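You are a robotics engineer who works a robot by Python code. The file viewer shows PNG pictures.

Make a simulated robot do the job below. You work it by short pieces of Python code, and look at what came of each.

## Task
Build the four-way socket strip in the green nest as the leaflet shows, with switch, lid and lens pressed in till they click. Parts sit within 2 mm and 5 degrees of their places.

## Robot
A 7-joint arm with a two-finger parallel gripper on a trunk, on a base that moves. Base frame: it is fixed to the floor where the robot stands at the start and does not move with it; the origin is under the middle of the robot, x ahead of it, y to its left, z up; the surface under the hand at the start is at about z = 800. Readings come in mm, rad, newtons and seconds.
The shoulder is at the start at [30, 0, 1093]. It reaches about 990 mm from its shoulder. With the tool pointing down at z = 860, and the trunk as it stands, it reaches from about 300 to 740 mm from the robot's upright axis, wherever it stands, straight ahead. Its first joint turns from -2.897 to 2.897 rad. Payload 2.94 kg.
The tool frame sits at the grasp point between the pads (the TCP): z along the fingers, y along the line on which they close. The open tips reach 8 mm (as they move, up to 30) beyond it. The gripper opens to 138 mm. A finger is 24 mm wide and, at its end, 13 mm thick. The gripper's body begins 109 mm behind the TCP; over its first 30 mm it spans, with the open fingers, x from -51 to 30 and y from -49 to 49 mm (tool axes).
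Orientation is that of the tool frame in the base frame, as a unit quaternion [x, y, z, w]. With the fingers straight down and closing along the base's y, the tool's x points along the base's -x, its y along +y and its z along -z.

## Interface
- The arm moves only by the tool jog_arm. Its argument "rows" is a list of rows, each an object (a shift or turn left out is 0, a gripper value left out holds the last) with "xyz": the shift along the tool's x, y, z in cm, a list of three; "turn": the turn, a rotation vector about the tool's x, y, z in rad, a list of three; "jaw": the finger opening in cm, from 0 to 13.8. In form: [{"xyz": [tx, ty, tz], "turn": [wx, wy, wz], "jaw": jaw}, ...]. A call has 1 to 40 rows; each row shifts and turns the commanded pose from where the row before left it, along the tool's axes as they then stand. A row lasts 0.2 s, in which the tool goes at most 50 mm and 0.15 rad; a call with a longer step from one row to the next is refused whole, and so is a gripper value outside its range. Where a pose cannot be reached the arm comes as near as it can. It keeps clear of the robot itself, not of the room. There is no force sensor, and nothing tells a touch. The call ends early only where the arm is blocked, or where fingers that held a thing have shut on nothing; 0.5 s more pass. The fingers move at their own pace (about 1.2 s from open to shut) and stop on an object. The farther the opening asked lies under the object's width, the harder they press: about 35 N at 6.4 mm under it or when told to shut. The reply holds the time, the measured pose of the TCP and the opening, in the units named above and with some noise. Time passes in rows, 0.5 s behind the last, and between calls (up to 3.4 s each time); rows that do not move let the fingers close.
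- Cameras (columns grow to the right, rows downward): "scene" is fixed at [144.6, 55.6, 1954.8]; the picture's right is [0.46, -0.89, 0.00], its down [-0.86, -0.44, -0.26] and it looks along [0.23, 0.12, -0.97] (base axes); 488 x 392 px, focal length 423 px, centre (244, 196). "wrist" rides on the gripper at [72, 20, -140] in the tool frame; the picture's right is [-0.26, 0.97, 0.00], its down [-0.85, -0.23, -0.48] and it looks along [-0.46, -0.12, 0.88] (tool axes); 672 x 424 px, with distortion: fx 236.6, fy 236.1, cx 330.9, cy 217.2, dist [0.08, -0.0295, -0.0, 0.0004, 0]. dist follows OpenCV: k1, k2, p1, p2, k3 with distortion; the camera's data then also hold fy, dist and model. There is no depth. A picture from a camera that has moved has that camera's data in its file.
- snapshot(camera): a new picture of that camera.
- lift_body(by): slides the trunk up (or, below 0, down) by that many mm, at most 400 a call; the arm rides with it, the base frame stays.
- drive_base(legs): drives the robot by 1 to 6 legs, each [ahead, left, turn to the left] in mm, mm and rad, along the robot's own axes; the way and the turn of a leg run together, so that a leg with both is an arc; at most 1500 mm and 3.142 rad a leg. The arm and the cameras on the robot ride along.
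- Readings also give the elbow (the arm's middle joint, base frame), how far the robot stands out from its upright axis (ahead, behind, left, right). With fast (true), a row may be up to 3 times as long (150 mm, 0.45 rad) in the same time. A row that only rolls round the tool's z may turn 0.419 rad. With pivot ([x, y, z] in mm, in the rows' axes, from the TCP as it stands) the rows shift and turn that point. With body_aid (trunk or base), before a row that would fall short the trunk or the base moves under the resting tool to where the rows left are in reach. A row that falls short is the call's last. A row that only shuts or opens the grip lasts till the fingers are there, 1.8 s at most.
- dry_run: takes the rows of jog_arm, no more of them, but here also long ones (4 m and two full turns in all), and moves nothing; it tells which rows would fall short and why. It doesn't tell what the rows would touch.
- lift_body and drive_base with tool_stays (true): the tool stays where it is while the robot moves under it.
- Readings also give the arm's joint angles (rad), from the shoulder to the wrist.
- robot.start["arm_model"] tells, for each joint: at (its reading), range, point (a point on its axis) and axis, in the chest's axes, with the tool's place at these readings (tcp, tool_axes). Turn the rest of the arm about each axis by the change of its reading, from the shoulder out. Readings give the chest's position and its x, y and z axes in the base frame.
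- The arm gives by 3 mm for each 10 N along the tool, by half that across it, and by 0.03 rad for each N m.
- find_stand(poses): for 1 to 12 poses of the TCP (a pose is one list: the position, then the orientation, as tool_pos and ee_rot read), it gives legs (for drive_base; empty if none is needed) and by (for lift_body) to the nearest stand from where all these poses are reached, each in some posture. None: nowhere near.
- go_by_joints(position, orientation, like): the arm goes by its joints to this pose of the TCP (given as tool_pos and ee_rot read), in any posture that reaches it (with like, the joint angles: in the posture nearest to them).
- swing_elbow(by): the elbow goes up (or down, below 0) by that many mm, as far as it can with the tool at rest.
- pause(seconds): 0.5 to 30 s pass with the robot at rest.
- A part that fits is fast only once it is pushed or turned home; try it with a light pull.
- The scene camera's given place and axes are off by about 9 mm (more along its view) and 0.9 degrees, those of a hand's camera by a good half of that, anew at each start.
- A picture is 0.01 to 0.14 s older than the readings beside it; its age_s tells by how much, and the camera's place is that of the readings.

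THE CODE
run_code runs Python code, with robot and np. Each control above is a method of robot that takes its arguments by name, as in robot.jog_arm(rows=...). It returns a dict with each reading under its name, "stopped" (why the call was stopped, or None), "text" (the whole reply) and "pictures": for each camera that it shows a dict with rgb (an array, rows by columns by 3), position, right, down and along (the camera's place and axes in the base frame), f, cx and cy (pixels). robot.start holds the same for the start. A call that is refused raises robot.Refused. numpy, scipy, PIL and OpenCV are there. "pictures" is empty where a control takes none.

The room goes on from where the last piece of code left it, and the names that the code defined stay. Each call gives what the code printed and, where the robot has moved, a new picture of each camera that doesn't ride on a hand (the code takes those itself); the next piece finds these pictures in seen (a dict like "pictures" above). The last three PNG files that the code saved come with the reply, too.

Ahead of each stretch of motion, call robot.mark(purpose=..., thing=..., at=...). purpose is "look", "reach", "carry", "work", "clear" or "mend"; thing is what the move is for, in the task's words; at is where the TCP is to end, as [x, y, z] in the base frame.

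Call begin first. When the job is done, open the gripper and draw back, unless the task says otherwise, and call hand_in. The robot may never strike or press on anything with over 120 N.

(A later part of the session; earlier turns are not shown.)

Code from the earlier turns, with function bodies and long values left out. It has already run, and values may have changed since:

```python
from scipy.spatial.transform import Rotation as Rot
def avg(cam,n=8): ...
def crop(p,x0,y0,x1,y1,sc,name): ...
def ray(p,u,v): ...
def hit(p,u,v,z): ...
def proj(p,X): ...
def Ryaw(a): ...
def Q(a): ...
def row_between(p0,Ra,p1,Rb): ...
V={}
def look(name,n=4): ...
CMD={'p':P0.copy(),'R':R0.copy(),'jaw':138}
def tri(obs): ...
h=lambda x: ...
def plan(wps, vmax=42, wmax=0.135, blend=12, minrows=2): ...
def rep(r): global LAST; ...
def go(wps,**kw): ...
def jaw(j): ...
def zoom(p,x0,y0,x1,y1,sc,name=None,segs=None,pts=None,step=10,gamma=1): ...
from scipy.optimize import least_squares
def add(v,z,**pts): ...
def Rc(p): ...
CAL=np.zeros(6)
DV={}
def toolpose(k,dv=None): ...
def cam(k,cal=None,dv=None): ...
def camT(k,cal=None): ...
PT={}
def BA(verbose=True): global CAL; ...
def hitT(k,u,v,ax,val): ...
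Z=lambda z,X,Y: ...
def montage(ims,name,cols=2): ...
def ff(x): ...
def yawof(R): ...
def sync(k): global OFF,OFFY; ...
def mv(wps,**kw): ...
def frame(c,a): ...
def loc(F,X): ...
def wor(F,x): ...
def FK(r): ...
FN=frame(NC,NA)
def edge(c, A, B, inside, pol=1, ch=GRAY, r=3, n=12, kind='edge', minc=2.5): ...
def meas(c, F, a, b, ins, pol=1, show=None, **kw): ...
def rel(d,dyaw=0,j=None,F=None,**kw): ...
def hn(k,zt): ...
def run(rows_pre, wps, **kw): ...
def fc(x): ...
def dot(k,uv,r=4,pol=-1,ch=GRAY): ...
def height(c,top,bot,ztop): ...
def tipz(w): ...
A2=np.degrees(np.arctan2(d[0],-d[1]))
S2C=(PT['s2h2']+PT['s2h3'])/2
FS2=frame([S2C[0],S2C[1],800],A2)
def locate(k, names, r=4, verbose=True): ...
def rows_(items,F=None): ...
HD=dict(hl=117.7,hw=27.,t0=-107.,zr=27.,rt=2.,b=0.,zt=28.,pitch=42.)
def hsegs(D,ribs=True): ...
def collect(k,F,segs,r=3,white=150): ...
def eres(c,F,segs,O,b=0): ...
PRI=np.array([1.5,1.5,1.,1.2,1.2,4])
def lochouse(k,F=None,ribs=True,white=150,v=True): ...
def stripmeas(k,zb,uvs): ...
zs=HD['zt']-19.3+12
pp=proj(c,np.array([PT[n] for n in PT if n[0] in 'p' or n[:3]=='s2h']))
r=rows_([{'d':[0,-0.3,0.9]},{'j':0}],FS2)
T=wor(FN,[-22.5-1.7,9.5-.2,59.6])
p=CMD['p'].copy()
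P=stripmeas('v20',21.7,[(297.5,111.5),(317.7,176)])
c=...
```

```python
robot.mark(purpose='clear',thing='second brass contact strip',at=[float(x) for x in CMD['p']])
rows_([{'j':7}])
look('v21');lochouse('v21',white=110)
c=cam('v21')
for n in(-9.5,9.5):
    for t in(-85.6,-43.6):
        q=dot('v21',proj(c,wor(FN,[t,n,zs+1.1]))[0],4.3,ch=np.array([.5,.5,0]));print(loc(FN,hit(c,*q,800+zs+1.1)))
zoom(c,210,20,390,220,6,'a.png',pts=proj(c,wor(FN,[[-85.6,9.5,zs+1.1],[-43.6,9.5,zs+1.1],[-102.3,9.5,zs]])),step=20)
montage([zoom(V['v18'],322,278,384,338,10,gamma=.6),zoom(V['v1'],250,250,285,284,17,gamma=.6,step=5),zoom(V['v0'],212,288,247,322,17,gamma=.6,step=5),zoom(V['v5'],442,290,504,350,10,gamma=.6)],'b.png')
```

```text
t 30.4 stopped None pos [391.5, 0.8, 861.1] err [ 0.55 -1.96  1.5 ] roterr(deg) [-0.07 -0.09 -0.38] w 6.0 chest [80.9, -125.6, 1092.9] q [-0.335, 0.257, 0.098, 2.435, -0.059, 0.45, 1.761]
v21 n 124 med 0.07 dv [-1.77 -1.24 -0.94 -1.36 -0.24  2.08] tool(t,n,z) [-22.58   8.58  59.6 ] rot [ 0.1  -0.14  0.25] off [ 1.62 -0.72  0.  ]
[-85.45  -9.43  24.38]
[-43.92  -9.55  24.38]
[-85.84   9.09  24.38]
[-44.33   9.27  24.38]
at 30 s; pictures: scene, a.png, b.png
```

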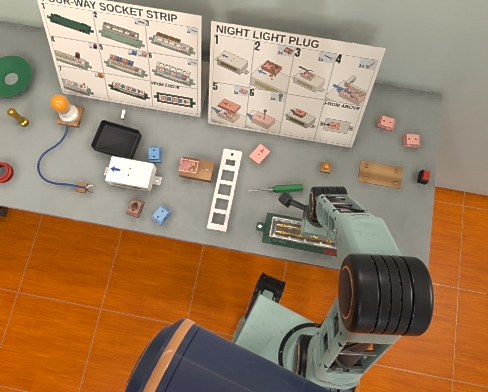

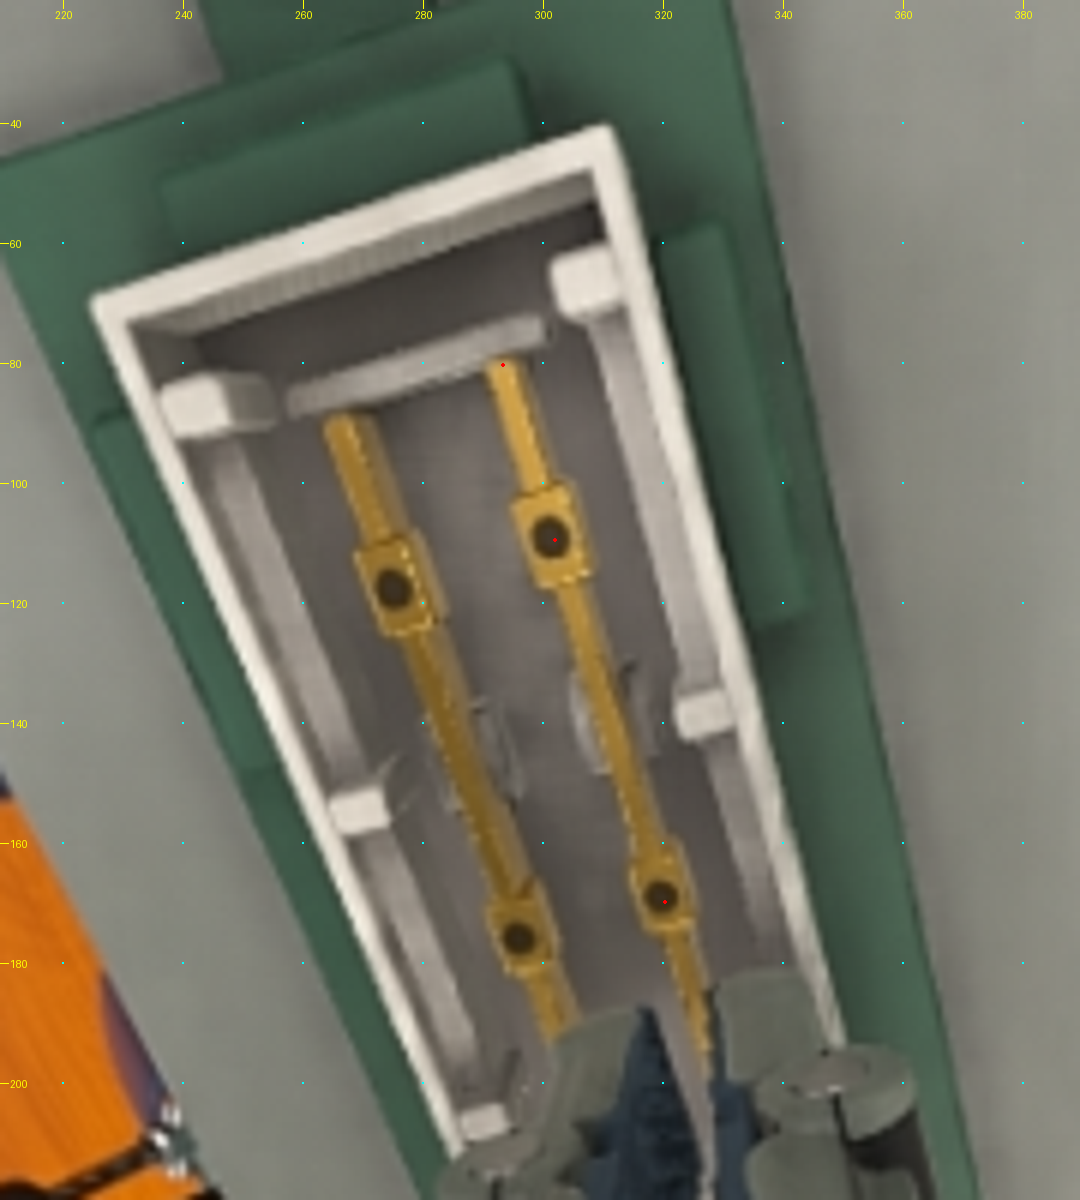

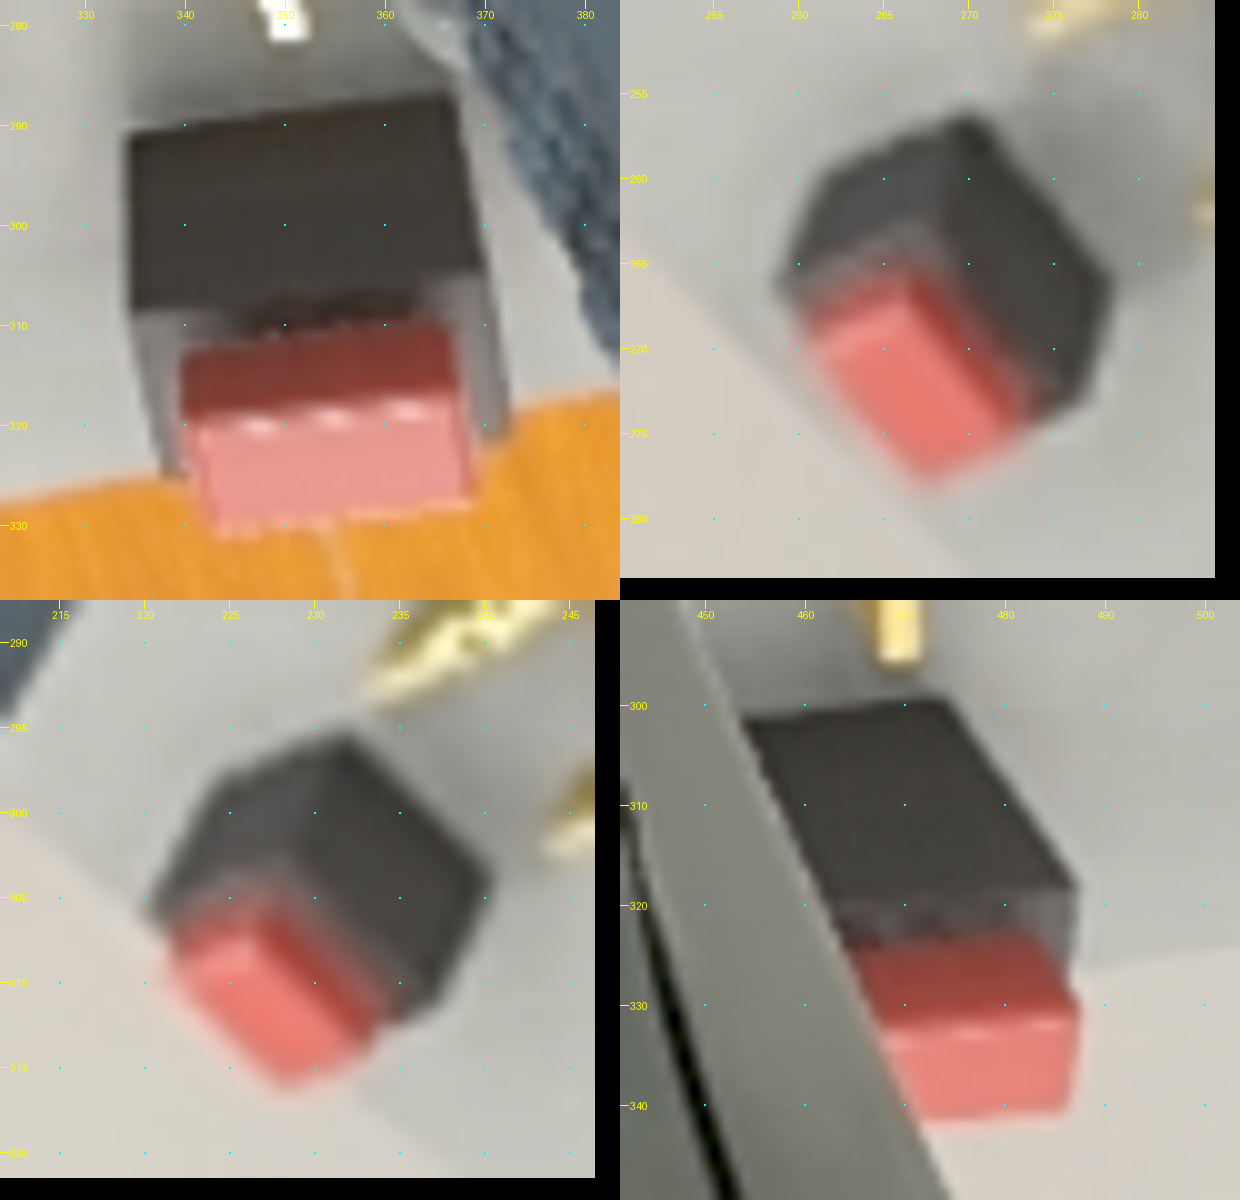

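```python
SW=[('v18',(322,278,10),dict(bNL=(122,133),bFL=(453,88),tNL=(128,312),tFL=(486,272),tNR=(167,482),tFR=(514,443),rNL=(182,422),rFL=(459,392),rNR=(215,543),rFR=(479,508))),
('v1',(250,250,17),dict(bNL=(352,110),bFL=(497,280),bNR=(205,172),tFL=(468,404),tNR=(152,290),rFR=(310,493),rNR=(185,350))),
('v0',(212,288,17),dict(bNL=(348,130),bFL=(496,278),bNR=(217,180),tFL=(438,410),tNR=(140,312),rFR=(287,497))),
('v5',(442,290,10),dict(bFL=(323,94),tFL=(459,285),rFL=(462,412),rFR=(448,512)))]
def f(x):
    F=frame([x[0],x[1],0],x[2]);r=[]
    for k,z,pts in SW:
        c=cam(k)
        for n,XY in pts.items():
            a,b=(x[5],x[6]) if n[0]=='r' else (x[3],x[4])
            r+=list(proj(c,wor(F,[a*(1 if n[2]=='R' else -1)/2,b*(1 if n[1]=='F' else -1)/2,x[7+'btr'.index(n[0])]]))[0]-Z(z,*XY))
    return r
s=least_squares(f,[685,-230,20,22,32,15,22,799,820,828]);print(s.x,np.std(s.fun));SWX=s.x
# pocket, housing frame
zz=HD['zt']-19.3
c=cam('v8')
for h_ in(8,9,10):
    print(h_,'left wall top',meas(c,FN,[66,-6,zz+h_],[66,6,zz+h_],[1,0,0],kind='ridge',r=2.5),'right wall top',meas(c,FN,[92.5,-6,zz+h_],[92.5,6,zz+h_],[1,0,0],kind='ridge',r=2.5),'near',meas(c,FN,[74,-19,zz+h_],[86,-19,zz+h_],[0,1,0],kind='ridge',r=2,minc=1),'far',meas(c,FN,[74,19,zz+h_],[86,19,zz+h_],[0,1,0],kind='ridge',r=2,minc=1))
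RED=np.array([0,-.6,-.4])
print('right wall foot',meas(c,FN,[91,-6,zz],[91,6,zz],[-1,0,0]),'red pad R',meas(c,FN,[87,-6,zz+.3],[87,6,zz+.3],[-1,0,0],ch=RED),'sides',meas(c,FN,[80,-13,zz],[85,-13,zz],[0,1,0],ch=RED),meas(c,FN,[80,13,zz],[85,13,zz],[0,-1,0],ch=RED),'L',meas(c,FN,[71,11,zz+.3],[71,11.6,zz+.3],[1,0,0],ch=RED,n=3))
```

```text
[ 679.9  -224.53   11.65   22.91   33.05   15.1    24.46  798.92  820.98
  830.04] 0.27069700850015394
8 left wall top 65.66754741349413 right wall top 93.6086218160419 near -19.184106195237057 far 18.738061083744455
9 left wall top 64.79059240200885 right wall top 92.62242344307808 near -18.907728404891692 far 18.74095743922141
10 left wall top 64.13587230138545 right wall top 91.64214228884448 near -18.63330136135763 far 18.824147683631473
right wall foot 91.12449368455665 red pad R 86.7552408653574 sides -12.904593793640775 12.723760251616252 L 69.29108463740846
at 30 s; pictures: none, as the robot has not moved
```

```python
FSW=frame([SWX[0],SWX[1],800],SWX[2])
robot.mark(purpose='reach',thing='switch',at=[float(SWX[0]),float(SWX[1]),852.])
p=CMD['p'].copy();T=np.array([SWX[0]-.6,SWX[1]+1.5,853.2])
go([([p[0],p[1],882],None,7),([T[0],T[1],886],SWX[2]+.15,44),(T,SWX[2]+.15,44)],vmax=40,blend=8)
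look('v22');sync('v22');print(loc(FSW,toolpose('v22')[0]))
def box(F,a,b,z,c=(0,0)):
    P=[wor(F,[c[0]+i*a/2,c[1]+j*b/2,z]) for i,j in[(-1,-1),(1,-1),(1,1),(-1,1)]];return [(P[i],P[(i+1)%4]) for i in range(4)]
zoom(cam('v22'),270,150,390,260,10,'a.png',segs=box(FSW,22.9,33,21)+box(FSW,15.1,24.4,30),gamma=.7)
```

```text
t 33.5 stopped None pos [678.6, -225.0, 853.1] err [-0.7  -1.97 -0.1 ] roterr(deg) [ 0.07  0.09 -0.19] w 44.1 chest [80.8, -125.6, 1093.2] q [0.19, 0.806, 0.03, 1.447, -0.026, 0.892, 1.213]
v22 tool [ 679.05 -224.61  853.23] yaw 11.78 off [-0.25 -1.58  0.03] rot off [ 0.14  0.19 -0.02]
[-0.09 -0.85 53.23]
at 33 s; pictures: scene, a.png
```

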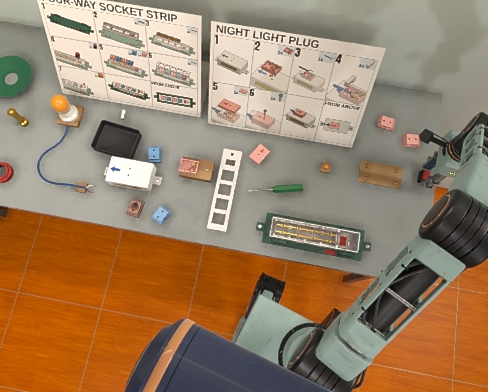

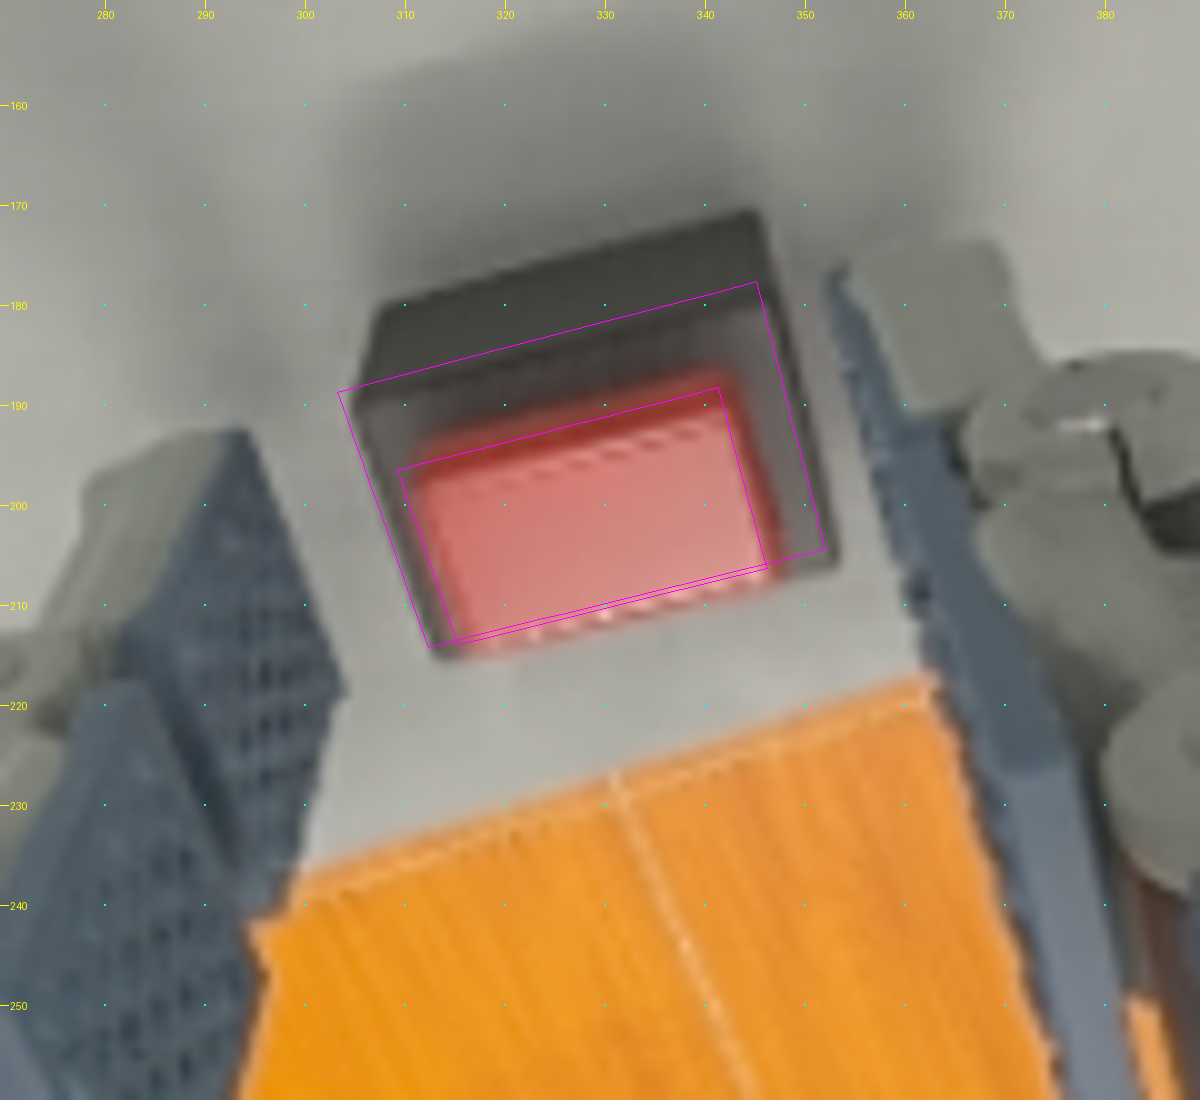

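```python
r=rows_([{'d':[1.6,1.4,-1.4]},{},{'j':14}],FSW)
look('v23');sync('v23');print(loc(FSW,toolpose('v23')[0]))
FT=(np.zeros(3),np.array([[-1.,0,0],[0,1,0],[0,0,-1]]))   # tool frame as t,n,up
def fitpts(c,F,z,pts,model,x0,prior=None):
    def f(x):
        R=Rot.from_rotvec([0,0,np.radians(x[3])]).as_matrix();r=[]
        for n,XY in pts.items(): r+=list(proj(c,wor(F,x[:3]+R@np.array(model(n,x[4:]))))[0]-Z(z,*XY))
        return np.r_[r,prior(x) if prior else []]
    s=least_squares(f,x0);print(s.x,'rms %.2f'%np.std(s.fun));return s.x
def swm(n,e):
    a,b,h={'b':(22.9,33,0),'t':(22.9,33,22.06),'r':(15.1,24.4,31.1)}[n[0]];return [a/2*(1 if n[2]=='R' else -1),b/2*(1 if n[1]=='F' else -1),h]
fitpts(camT('v22'),FT,(270,150,10),dict(bNL=(378,306),bFL=(758,207),tNL=(349,403),tFL=(771,298),tNR=(436,664),tFR=(841,566),rNL=(415,487),rFL=(731,410),rNR=(474,660),rFR=(783,583)),swm,[0,0,-54,0])
zoom(cam('v23'),270,150,390,260,10,'a.png',gamma=.7)
```

```text
t 34.7 stopped None pos [681.3, -224.6, 851.9] err [ 0.3  -0.29  0.1 ] roterr(deg) [ 0.16  0.02 -0.19] w 25.8 chest [80.5, -125.5, 1093.2] q [0.19, 0.81, 0.028, 1.436, -0.026, 0.895, 1.211]
v23 tool [ 679.7  -224.81  852.38] yaw 11.69 off [-1.29 -0.5   0.58] rot off [ 0.02  0.03 -0.11]
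[ 0.24 -0.25 52.38]
[  1.21   1.78 -53.09  -0.54] rms 0.25
at 35 s; pictures: scene, a.png
```

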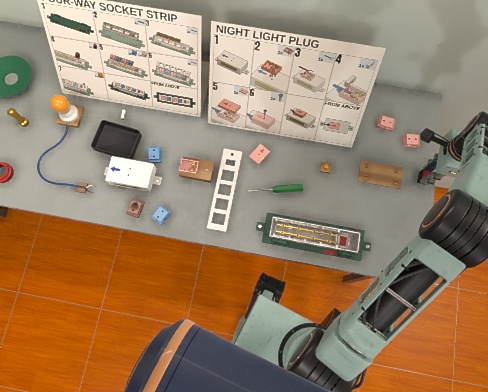

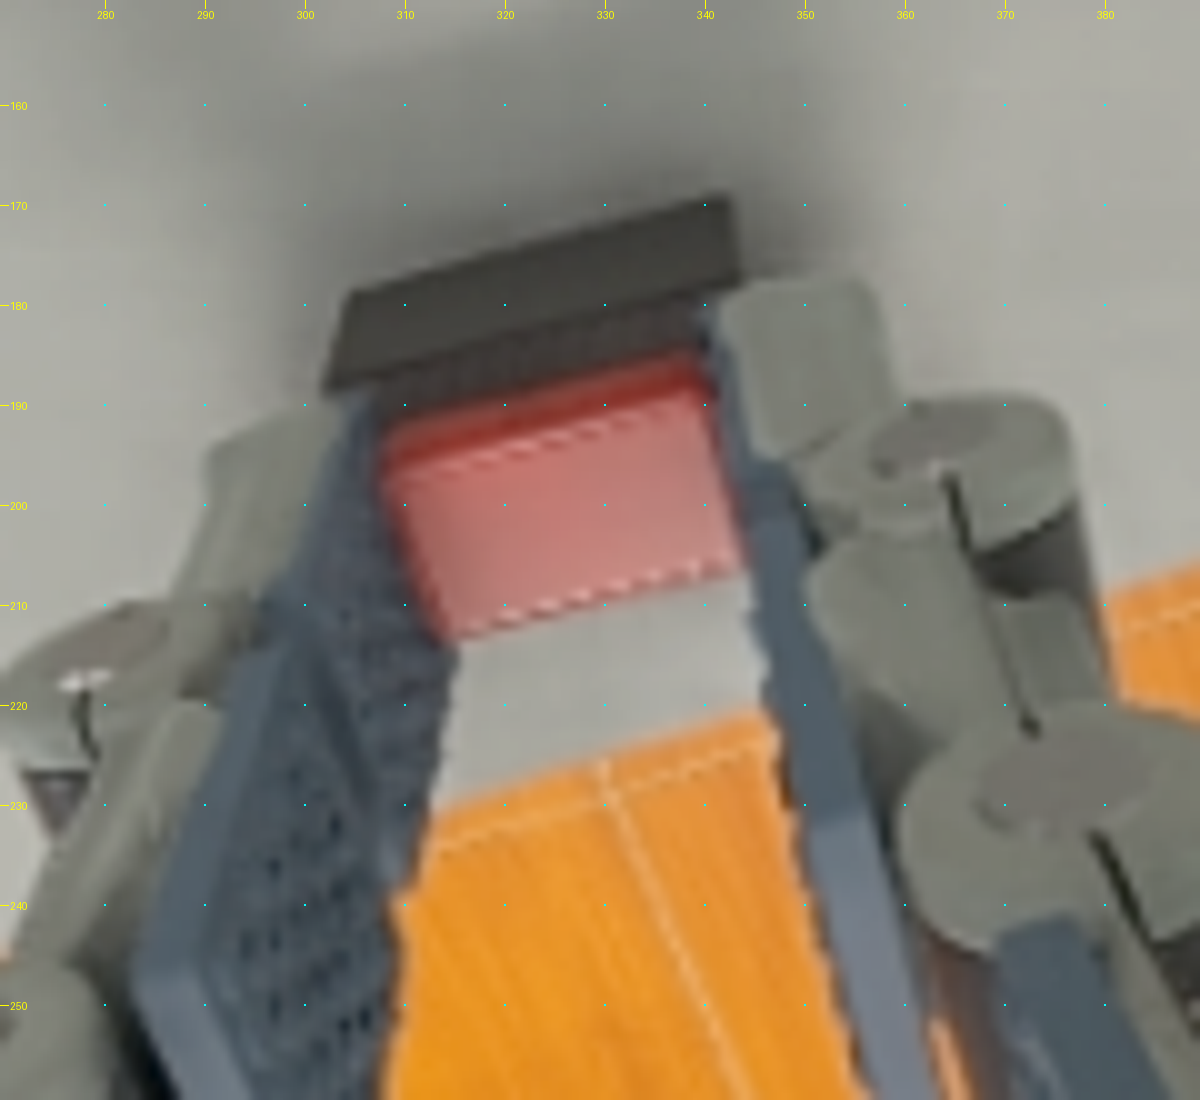

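```python
SWT=fitpts(camT('v23'),FT,(270,150,10),dict(bNL=(347,291),bFL=(733,188),tNL=(321,393),tFL=(743,284),rNL=(386,477),rNR=(446,648),rFL=(706,391)),swm,[0,0,-54,0])
T=wor(FN,[78.3-SWT[0]-1.2,0-SWT[1]-.3,78])
robot.mark(purpose='carry',thing='switch',at=[float(T[0]),float(T[1]),864.])
p=CMD['p'].copy()
go([([p[0],p[1],892],None,None),([T[0],T[1],905],16.85,None),(T,16.85,None)],vmax=36,blend=8)
look('v24');O=lochouse('v24',white=120)
zoom(cam('v24'),240,60,420,290,6,'a.png',gamma=.8,pts=O[:,2:4],step=20)
```

```text
[ -0.83   0.26 -52.13  -0.06] rms 0.27
t 37.8 stopped None pos [412.1, -97.3, 877.5] err [ 1.29  0.6  -0.5 ] roterr(deg) [ 0.02 -0.16 -0.34] w 25.8 chest [80.8, -125.6, 1093.2] q [-0.026, 0.195, 0.073, 2.445, -0.028, 0.501, 1.403]
v24 n 95 med 0.06 dv [-2.14 -0.78 -1.69  5.96  0.29  2.  ] tool(t,n,z) [77.16 -1.38 76.58] rot [0.2  0.24 0.02] off [-0.76 -0.82 -1.42]
at 38 s; pictures: scene, a.png
```

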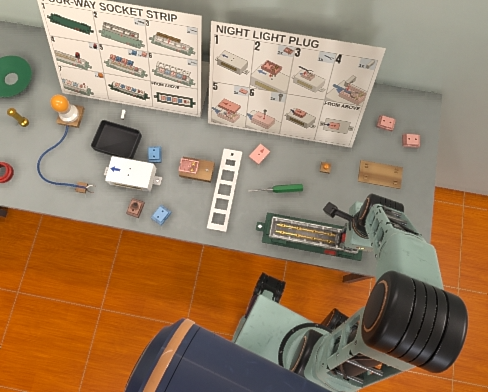

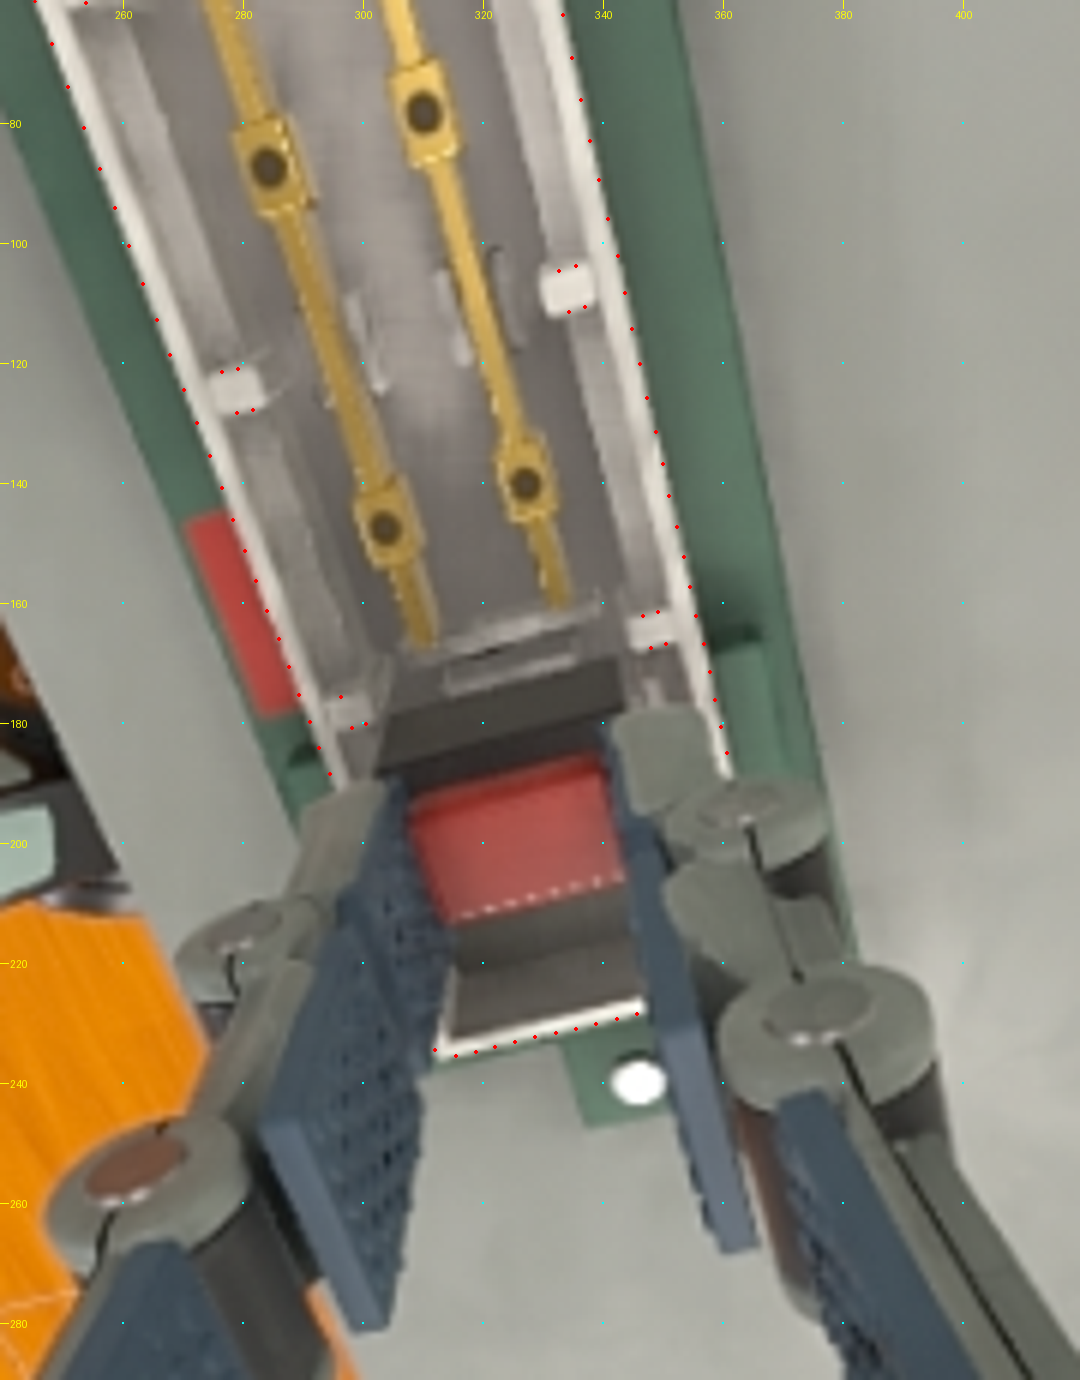

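```python
def refit(ks,keys=['hl','hw','t0','zr','rt','b','zt'],apply=True):
  global CAL
  for it in range(2):
    Os=[collect(k,FN,hsegs(HD),r=(2,1.5)[it],white=120) for k in ks];m=len(keys)
    def f(x):
        D=dict(HD);D.update(zip(keys,x));r=[];cal=np.r_[CAL[:3],x[m:m+3]]
        for i,k in enumerate(ks):
            dv=x[m+3+6*i:][:6];r+=[eres(cam(k,cal,dv),FN,hsegs(D),Os[i],D['b'])/.25,dv/PRI]
        return np.r_[np.concatenate(r),(D['rt']-2.4)/.3,D['b']/.2,(cal[3:]-CAL0[3:])/1.3]
    s=least_squares(f,np.r_[[HD[q] for q in keys],CAL[3:],np.concatenate([DV.get(k,np.zeros(6)) for k in ks])],loss='soft_l1',f_scale=2.5)
    print(dict(zip(keys,np.round(s.x,2).tolist())),s.x[m:m+3],np.median(np.abs(s.fun))*.25)
    for i,k in enumerate(ks):print(k,s.x[m+3+6*i:][:6])
    if not apply:return
    HD.update(zip(keys,map(float,s.x)));CAL=np.r_[CAL[:3],s.x[m:m+3]]
    for i,k in enumerate(ks):DV[k]=s.x[m+3+6*i:][:6]
CAL0=CAL.copy()
refit(['v8','v12','v17','v20','v21','v24'],apply=False)
c=cam('v24');pt,Rt=toolpose('v24')
print('switch bottom centre',loc(FN,pt+Rt@wor(FT,SWT[:3])))
for h_ in(9,10):print(h_,'left wall top',meas(c,FN,[64.5,-6,zz+h_],[64.5,6,zz+h_],[1,0,0],kind='ridge',r=2,minc=1),'far',meas(c,FN,[70,19,zz+h_],[72,19,zz+h_],[0,1,0],kind='ridge',r=2,minc=1,n=3))
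for n in(-9.5,9.5):
    for t in(-43.6,-1.6,40.4):
        q=dot('v24',proj(c,wor(FN,[t,n,zs+1.1]))[0],4.3,ch=np.array([.5,.5,0]));print(loc(FN,hit(c,*q,800+zs+1.1)))
zoom(c,285,145,365,200,14,'a.png',gamma=.7,segs=box(FN,26,35.4,zz+9.5,(78.2,0)))
```

```text
{'hl': 118.0, 'hw': 27.03, 't0': -107.09, 'zr': 29.12, 'rt': 2.36, 'b': -0.12, 'zt': 29.88} [-2.2  -1.53  4.87] 0.09261725113014871
v8 [-0.22 -1.81  0.55 -1.    0.08  1.28]
v12 [-0.69  0.87  0.93  1.05 -0.34  0.45]
v17 [-0.11  0.62 -0.18  2.19  0.37  0.12]
v20 [-0.77 -0.28 -0.01 -1.38 -0.59  1.17]
v21 [-1.75 -0.59 -0.58 -0.65 -0.03  1.3 ]
v24 [-2.07  0.17 -0.67 -0.13  0.37  2.34]
switch bottom centre [76.12 -0.93 24.45]
9 left wall top 64.58619073183358 far 18.832017402570894
10 left wall top 64.32875795346425 far 18.833146528655544
[-43.    -9.44  24.38]
[-1.35 -9.56 24.38]
[40.32 -9.74 24.38]
code25:16: RuntimeWarning: invalid value encountered in scalar divide
  u+=(w*X).sum()/w.sum();v+=(w*Y).sum()/w.sum()
[nan nan nan]
[-1.75  9.33 24.38]
[39.91  9.47 24.38]
at 38 s; pictures: a.png
```

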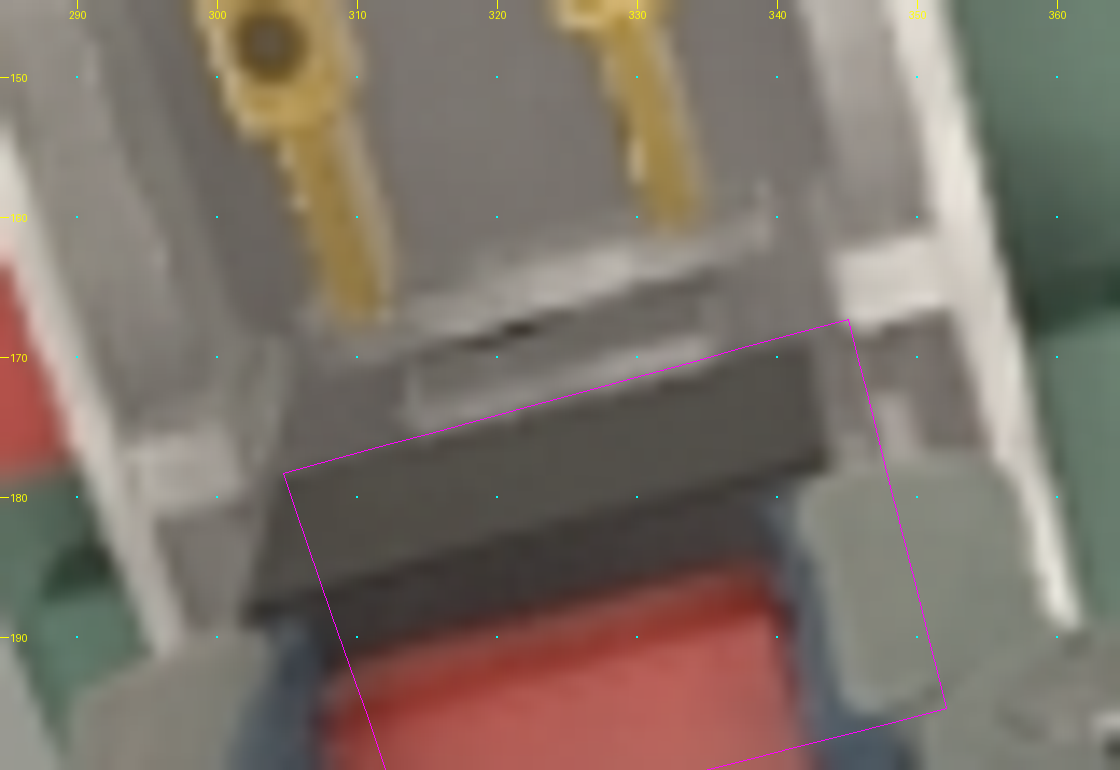

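```python
refit(['v8','v12','v17','v20','v21','v24'])
zz=HD['zt']-19.5;zs=zz+12
c=cam('v8')
for h_ in(9,10):
    print(h_,'left wall top',meas(c,FN,[65,-6,zz+h_],[65,6,zz+h_],[1,0,0],kind='ridge',r=2.5),'right wall top',meas(c,FN,[93,-6,zz+h_],[93,6,zz+h_],[1,0,0],kind='ridge',r=2.5))
print('right wall foot',meas(c,FN,[91,-6,zz],[91,6,zz],[-1,0,0]),'red pad R',meas(c,FN,[87,-6,zz+.3],[87,6,zz+.3],[-1,0,0],ch=RED),'L',meas(c,FN,[71,11,zz+.3],[71,11.6,zz+.3],[1,0,0],ch=RED,n=3))
lochouse('v24',white=120);c=cam('v24');pt,Rt=toolpose('v24')
print('switch bottom centre',loc(FN,pt+Rt@wor(FT,SWT[:3])))
for h_ in(9,10):print(h_,'left wall top',meas(c,FN,[64.5,-6,zz+h_],[64.5,6,zz+h_],[1,0,0],kind='ridge',r=2,minc=1))
```

```text
{'hl': 118.0, 'hw': 27.03, 't0': -107.09, 'zr': 29.12, 'rt': 2.36, 'b': -0.12, 'zt': 29.88} [-2.2  -1.53  4.87] 0.09261725113014871
v8 [-0.22 -1.81  0.55 -1.    0.08  1.28]
v12 [-0.69  0.87  0.93  1.05 -0.34  0.45]
v17 [-0.11  0.62 -0.18  2.19  0.37  0.12]
v20 [-0.77 -0.28 -0.01 -1.38 -0.59  1.17]
v21 [-1.75 -0.59 -0.58 -0.65 -0.03  1.3 ]
v24 [-2.07  0.17 -0.67 -0.13  0.37  2.34]
{'hl': 118.03, 'hw': 27.03, 't0': -107.11, 'zr': 29.12, 'rt': 2.36, 'b': -0.12, 'zt': 29.82} [-2.38 -1.47  4.88] 0.07770502423855473
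v8 [-0.24 -1.82  0.55 -0.95  0.05  1.27]
v12 [-0.72  0.86  0.91  1.18 -0.34  0.45]
v17 [-0.14  0.63 -0.18  2.15  0.4   0.18]
v20 [-0.8  -0.27 -0.02 -1.41 -0.7   1.12]
v21 [-1.77 -0.59 -0.58 -0.64 -0.03  1.26]
v24 [-2.1   0.16 -0.65 -0.15  0.33  2.39]
9 left wall top 65.221161449123 right wall top 93.36943554732647
10 left wall top 64.44832075600272 right wall top 92.26339834872832
right wall foot 91.75143686626615 red pad R 87.36913301749013 L 69.73898639194337
v24 n 95 med 0.08 dv [-2.09  0.17 -0.64 -0.2   0.34  2.59] tool(t,n,z) [76.27 -1.06 77.63] rot [ 0.1  -0.1   0.05] off [-1.66 -0.5  -0.37]
switch bottom centre [75.53 -0.71 25.5 ]
9 left wall top 64.67412205922294
10 left wall top 64.37014155716236
at 38 s; pictures: none, as the robot has not moved
```

```python
rows_([{'d':[1.8,.5,-1.5]},{'d':[1.1,.3,-2]}])
def held(k,X,white=120):
    look(k);lochouse(k,white=white);pt,Rt=toolpose(k);q=loc(FN,pt+Rt@wor(FT,X[:3]));print('part at',q);return q
held('v25',SWT)
```

```text
t 38.6 stopped None pos [413.3, -98.8, 874.3] err [ 0.89  1.65 -0.2 ] roterr(deg) [ 0.09 -0.07 -0.34] w 25.8 chest [80.9, -125.6, 1093.2] q [-0.021, 0.209, 0.07, 2.443, -0.028, 0.49, 1.395]
v25 n 93 med 0.09 dv [-0.49 -0.4   0.84 -1.08 -0.35  0.04] tool(t,n,z) [80.13  0.48 73.99] rot [ 0.09  0.03 -0.01] off [-0.69  0.24 -0.51]
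part at [79.28  0.82 21.86]
at 39 s; pictures: scene
```

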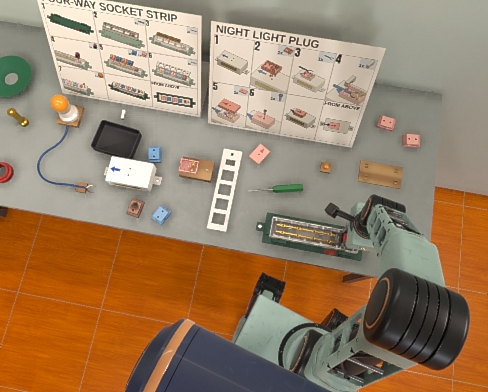

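```python
rows_([{'d':[-.6,-.7,-1.5]},{'d':[0,0,-3.5]},{'d':[0,0,-4]},{'d':[0,0,-3]}])
held('v26',SWT)
zoom(cam('v26'),270,130,390,260,8,'a.png',gamma=.7)
```

```text
t 39.8 stopped None pos [412.6, -99.2, 865.4] err [1.03 0.88 2.9 ] roterr(deg) [ 0.21 -0.3  -0.34] w 25.8 chest [80.6, -125.4, 1093.2] q [-0.021, 0.232, 0.068, 2.45, -0.03, 0.456, 1.393]
v26 n 93 med 0.08 dv [-1.15  0.37 -0.45 -0.51 -0.27  0.19] tool(t,n,z) [79.33 -0.07 65.33] rot [ 0.24  0.08 -0.03] off [-0.9   0.39  2.83]
part at [78.43  0.42 13.2 ]
at 40 s; pictures: scene, a.png
```

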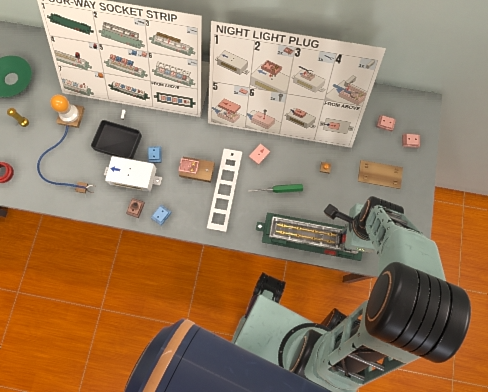

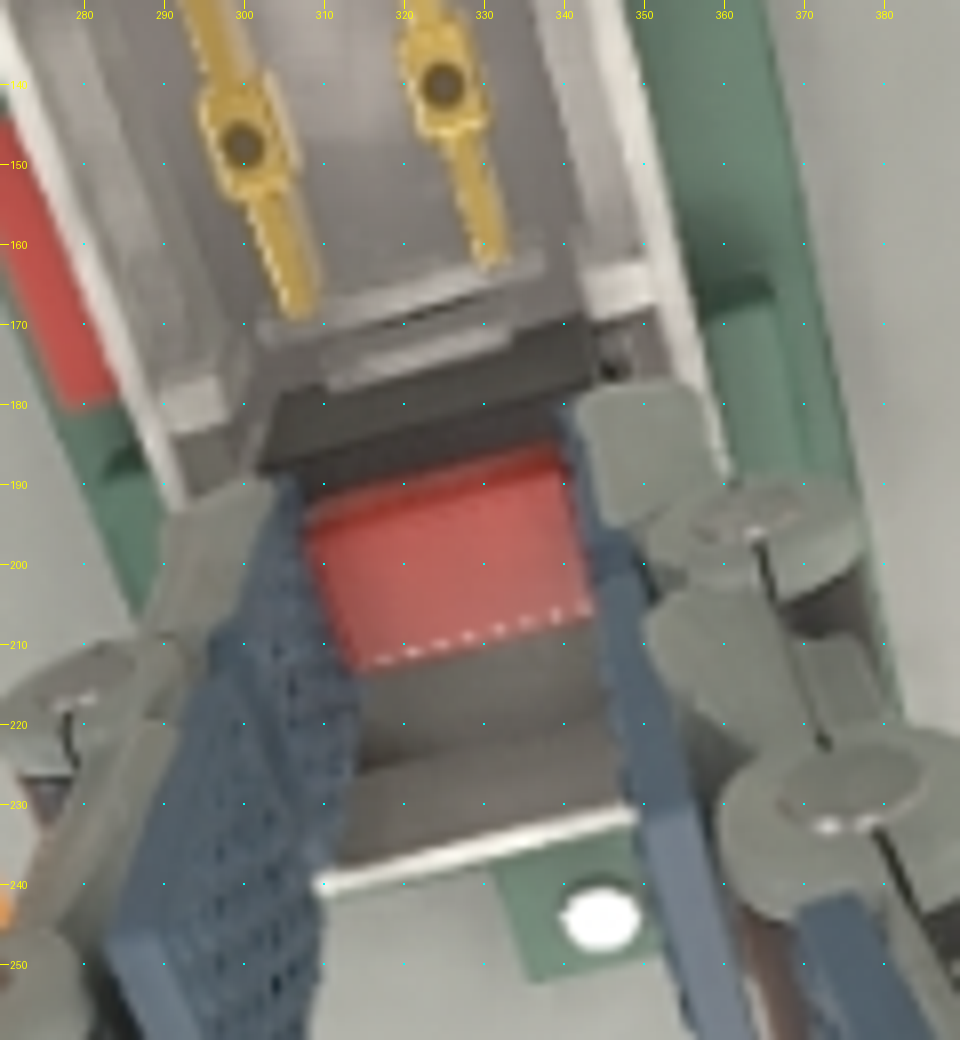

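```python
robot.mark(purpose='work',thing='switch',at=[float(CMD['p'][0]),float(CMD['p'][1]),862.])
rows_([{'d':[0,0,-2.5]},{'d':[0,0,-2.5]},{'d':[0,0,-2.5]}])
held('v27',SWT)
zoom(cam('v27'),270,130,390,260,8,'a.png',gamma=.7)
```

```text
t 40.6 stopped None pos [411.6, -100.4, 863.7] err [ 0.03 -0.32  8.7 ] roterr(deg) [ 0.21 -0.3  -0.34] w 25.8 chest [79.8, -124.9, 1093.5] q [-0.023, 0.241, 0.066, 2.449, -0.031, 0.45, 1.395]
v27 n 92 med 0.09 dv [-1.97 -0.34  0.13 -0.86 -0.24 -0.49] tool(t,n,z) [79.29 -0.1  63.99] rot [ 0.29  0.06 -0.04] off [-0.93  0.36  8.99]
part at [78.42  0.42 11.86]
at 41 s; pictures: scene, a.png
```

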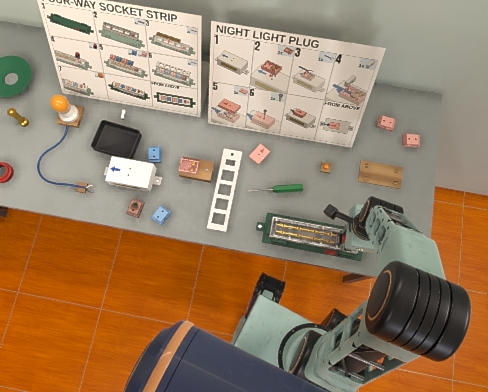

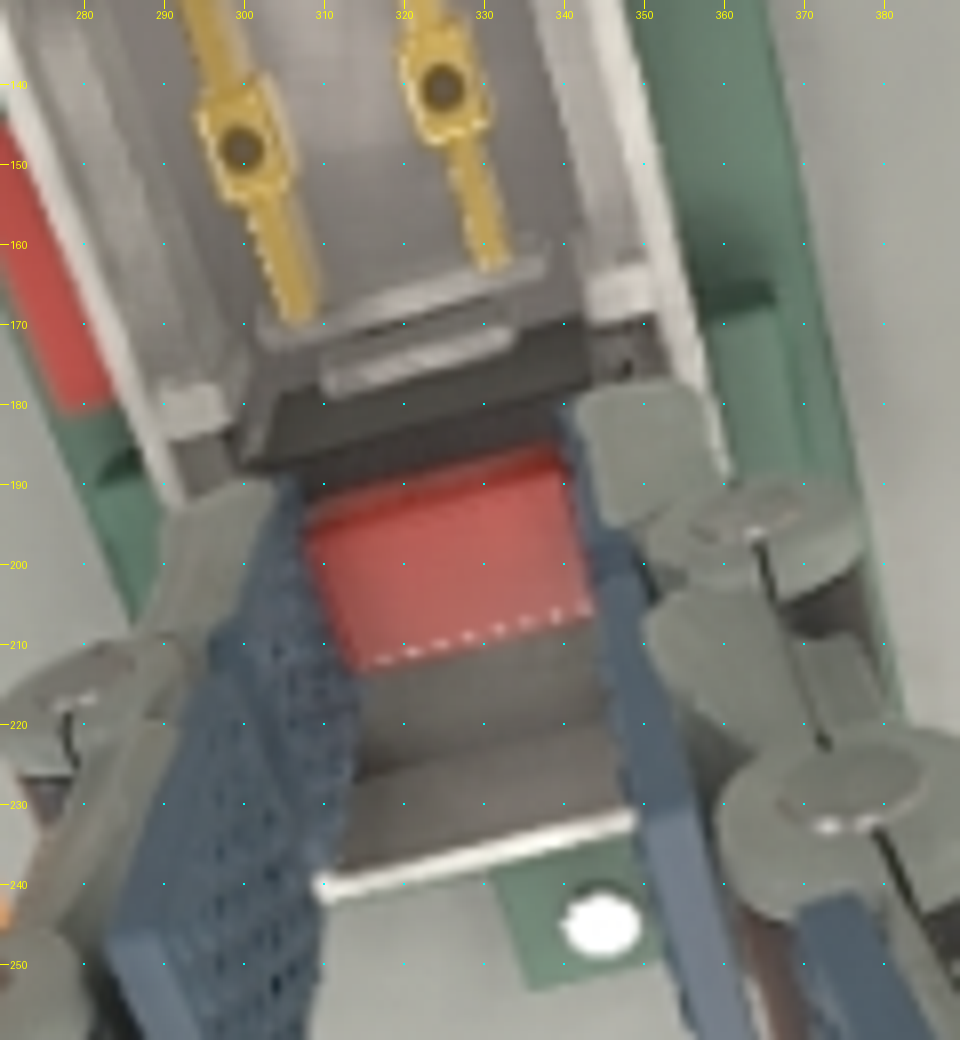

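```python
rows_([{'d':[0,0,4.5]},{'d':[0,0,4.5]},{'d':[0,0,2.2]},{'d':[0,0,1.3]}])
PRI=np.array([1.5,1.5,4.,8,8,4])
held('v28',SWT)
PRI=np.array([1.5,1.5,1.,1.2,1.2,4])
for k in['v26','v27','v28']:print(k,dot(k,(299.5,147.5),4.3,ch=np.array([.5,.5,0])),dot(k,(325,140),4.3,ch=np.array([.5,.5,0])),dot(k,(344.5,244.5),7,1))
zoom(cam('v28'),270,130,390,260,8,'a.png',gamma=.7)
```

```text
t 41.6 stopped None pos [411.4, -98.7, 867.2] err [-0.17  1.38 -0.3 ] roterr(deg) [ 0.02 -0.16 -0.34] w 25.8 chest [80.3, -124.4, 1093.4] q [-0.026, 0.227, 0.065, 2.454, -0.031, 0.459, 1.398]
v28 n 89 med 0.08 dv [ 0.51  0.08 -1.09  6.35 -1.64 -0.8 ] tool(t,n,z) [79.52 -0.1  64.34] rot [ 0.34  0.33 -0.01] off [-0.71  0.36 -3.16]
part at [78.39  0.47 12.22]
v26 [299.9  147.78] [324.94 140.27] [344.74 244.57]
v27 [299.72 148.23] [324.9  140.61] [344.83 245.31]
v28 [299.75 147.96] [324.89 140.44] [346.01 244.19]
at 42 s; pictures: scene, a.png
```

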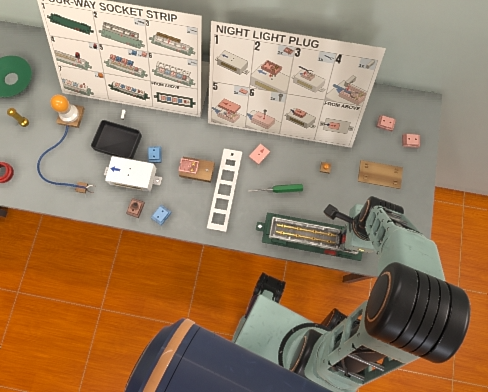

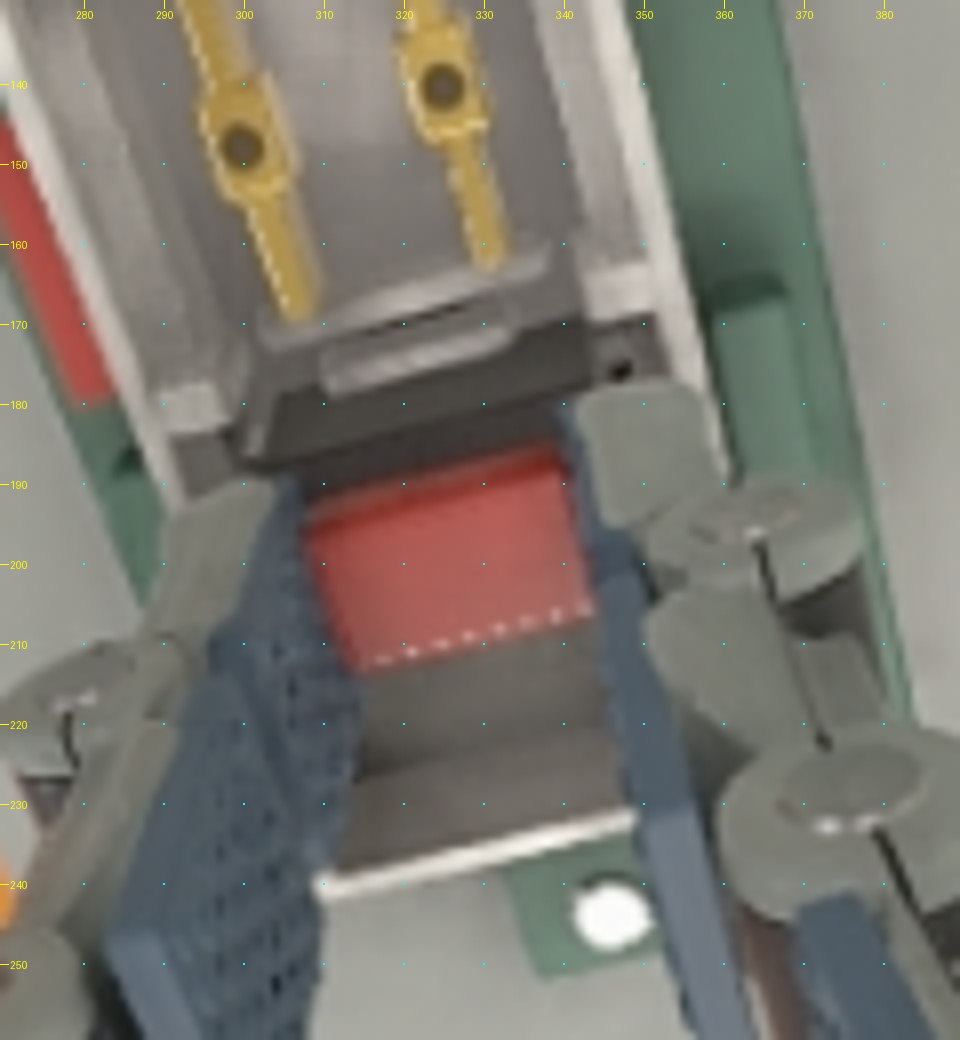

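```python
def nestrel(k,ts,zf=7.5,ends=()):
    c=cam(k)
    for t0,t1 in ts:
        a=meas(c,FN,[t0,-41.5,zf],[t1,-41.5,zf],[0,1,0],-1,r=4);b=meas(c,FN,[t0,41.5,zf],[t1,41.5,zf],[0,-1,0],-1,r=4);print(k,'nest t',t0,'mid %.2f w %.2f (%.2f %.2f)'%((a+b)/2,b-a,a,b))
    for s,n0,n1 in ends: print('  end',meas(c,FN,[s*132.5,n0,zf],[s*132.5,n1,zf],[-s,0,0],-1,r=4))
nestrel('v17',[(-128,-110),(-60,-45)],ends=[(-1,18,36)]);nestrel('v21',[(-128,-115),(-60,-45)],ends=[(-1,18,36)]);nestrel('v8',[(-60,-40),(115,128)],ends=[(1,35,39)])
nestrel('v27',[(-35,-10),(0,30)]);nestrel('v28',[(-35,-10)],6);nestrel('v28',[(0,30)],5.5)
```

```text
v17 nest t -128 mid 0.71 w 82.93 (-40.76 42.17)
v17 nest t -60 mid 0.86 w 82.92 (-40.61 42.32)
  end nan
v21 nest t -128 mid -0.39 w 82.78 (-41.78 41.00)
v21 nest t -60 mid -0.31 w 82.56 (-41.59 40.98)
  end nan
v8 nest t -60 mid 0.20 w 82.74 (-41.17 41.56)
v8 nest t 115 mid 0.51 w 82.94 (-40.96 41.98)
  end 132.50000000095008
v27 nest t -35 mid -0.32 w 83.03 (-41.84 41.19)
v27 nest t 0 mid -0.30 w 83.02 (-41.81 41.21)
v28 nest t -35 mid 0.77 w 83.28 (-40.87 42.41)
v28 nest t 0 mid 0.81 w 83.41 (-40.89 42.51)
at 42 s; pictures: none, as the robot has not moved
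```

```python
robot.mark(purpose='clear',thing='switch',at=[float(CMD['p'][0]),float(CMD['p'][1]),864.])
rows_([{'d':[0,.5,-2.2]},{'d':[0,.1,-2]},{},{'j':33}])
look('v29');lochouse('v29',white=120);nestrel('v29',[(-35,-10),(0,30)])
zoom(V['v18'],425,90,580,280,7,'a.png');zoom(V['v9'],455,70,610,260,7,'b.png')
zoom(cam('v29'),270,130,390,260,8,'c.png',gamma=.7,segs=box(FN,22.9,33,33.6,(78.5,0)))
```

```text
t 42.7 stopped None pos [412.9, -100.5, 864.2] err [ 0.76 -0.6   0.9 ] roterr(deg) [ 0.16  0.02 -0.34] w 32.7 chest [80.1, -124.6, 1093.6] q [-0.024, 0.236, 0.065, 2.452, -0.03, 0.452, 1.395]
v29 n 93 med 0.10 dv [ 0.37  0.34 -0.33 -0.61 -0.56  1.22] tool(t,n,z) [79.31  0.23 63.94] rot [ 0.1   0.05 -0.03] off [-0.92  0.1   0.64]
v29 nest t -35 mid 0.77 w 82.99 (-40.73 42.26)
v29 nest t 0 mid 0.81 w 82.94 (-40.66 42.28)
at 43 s; pictures: scene, a.png, b.png, c.png
```

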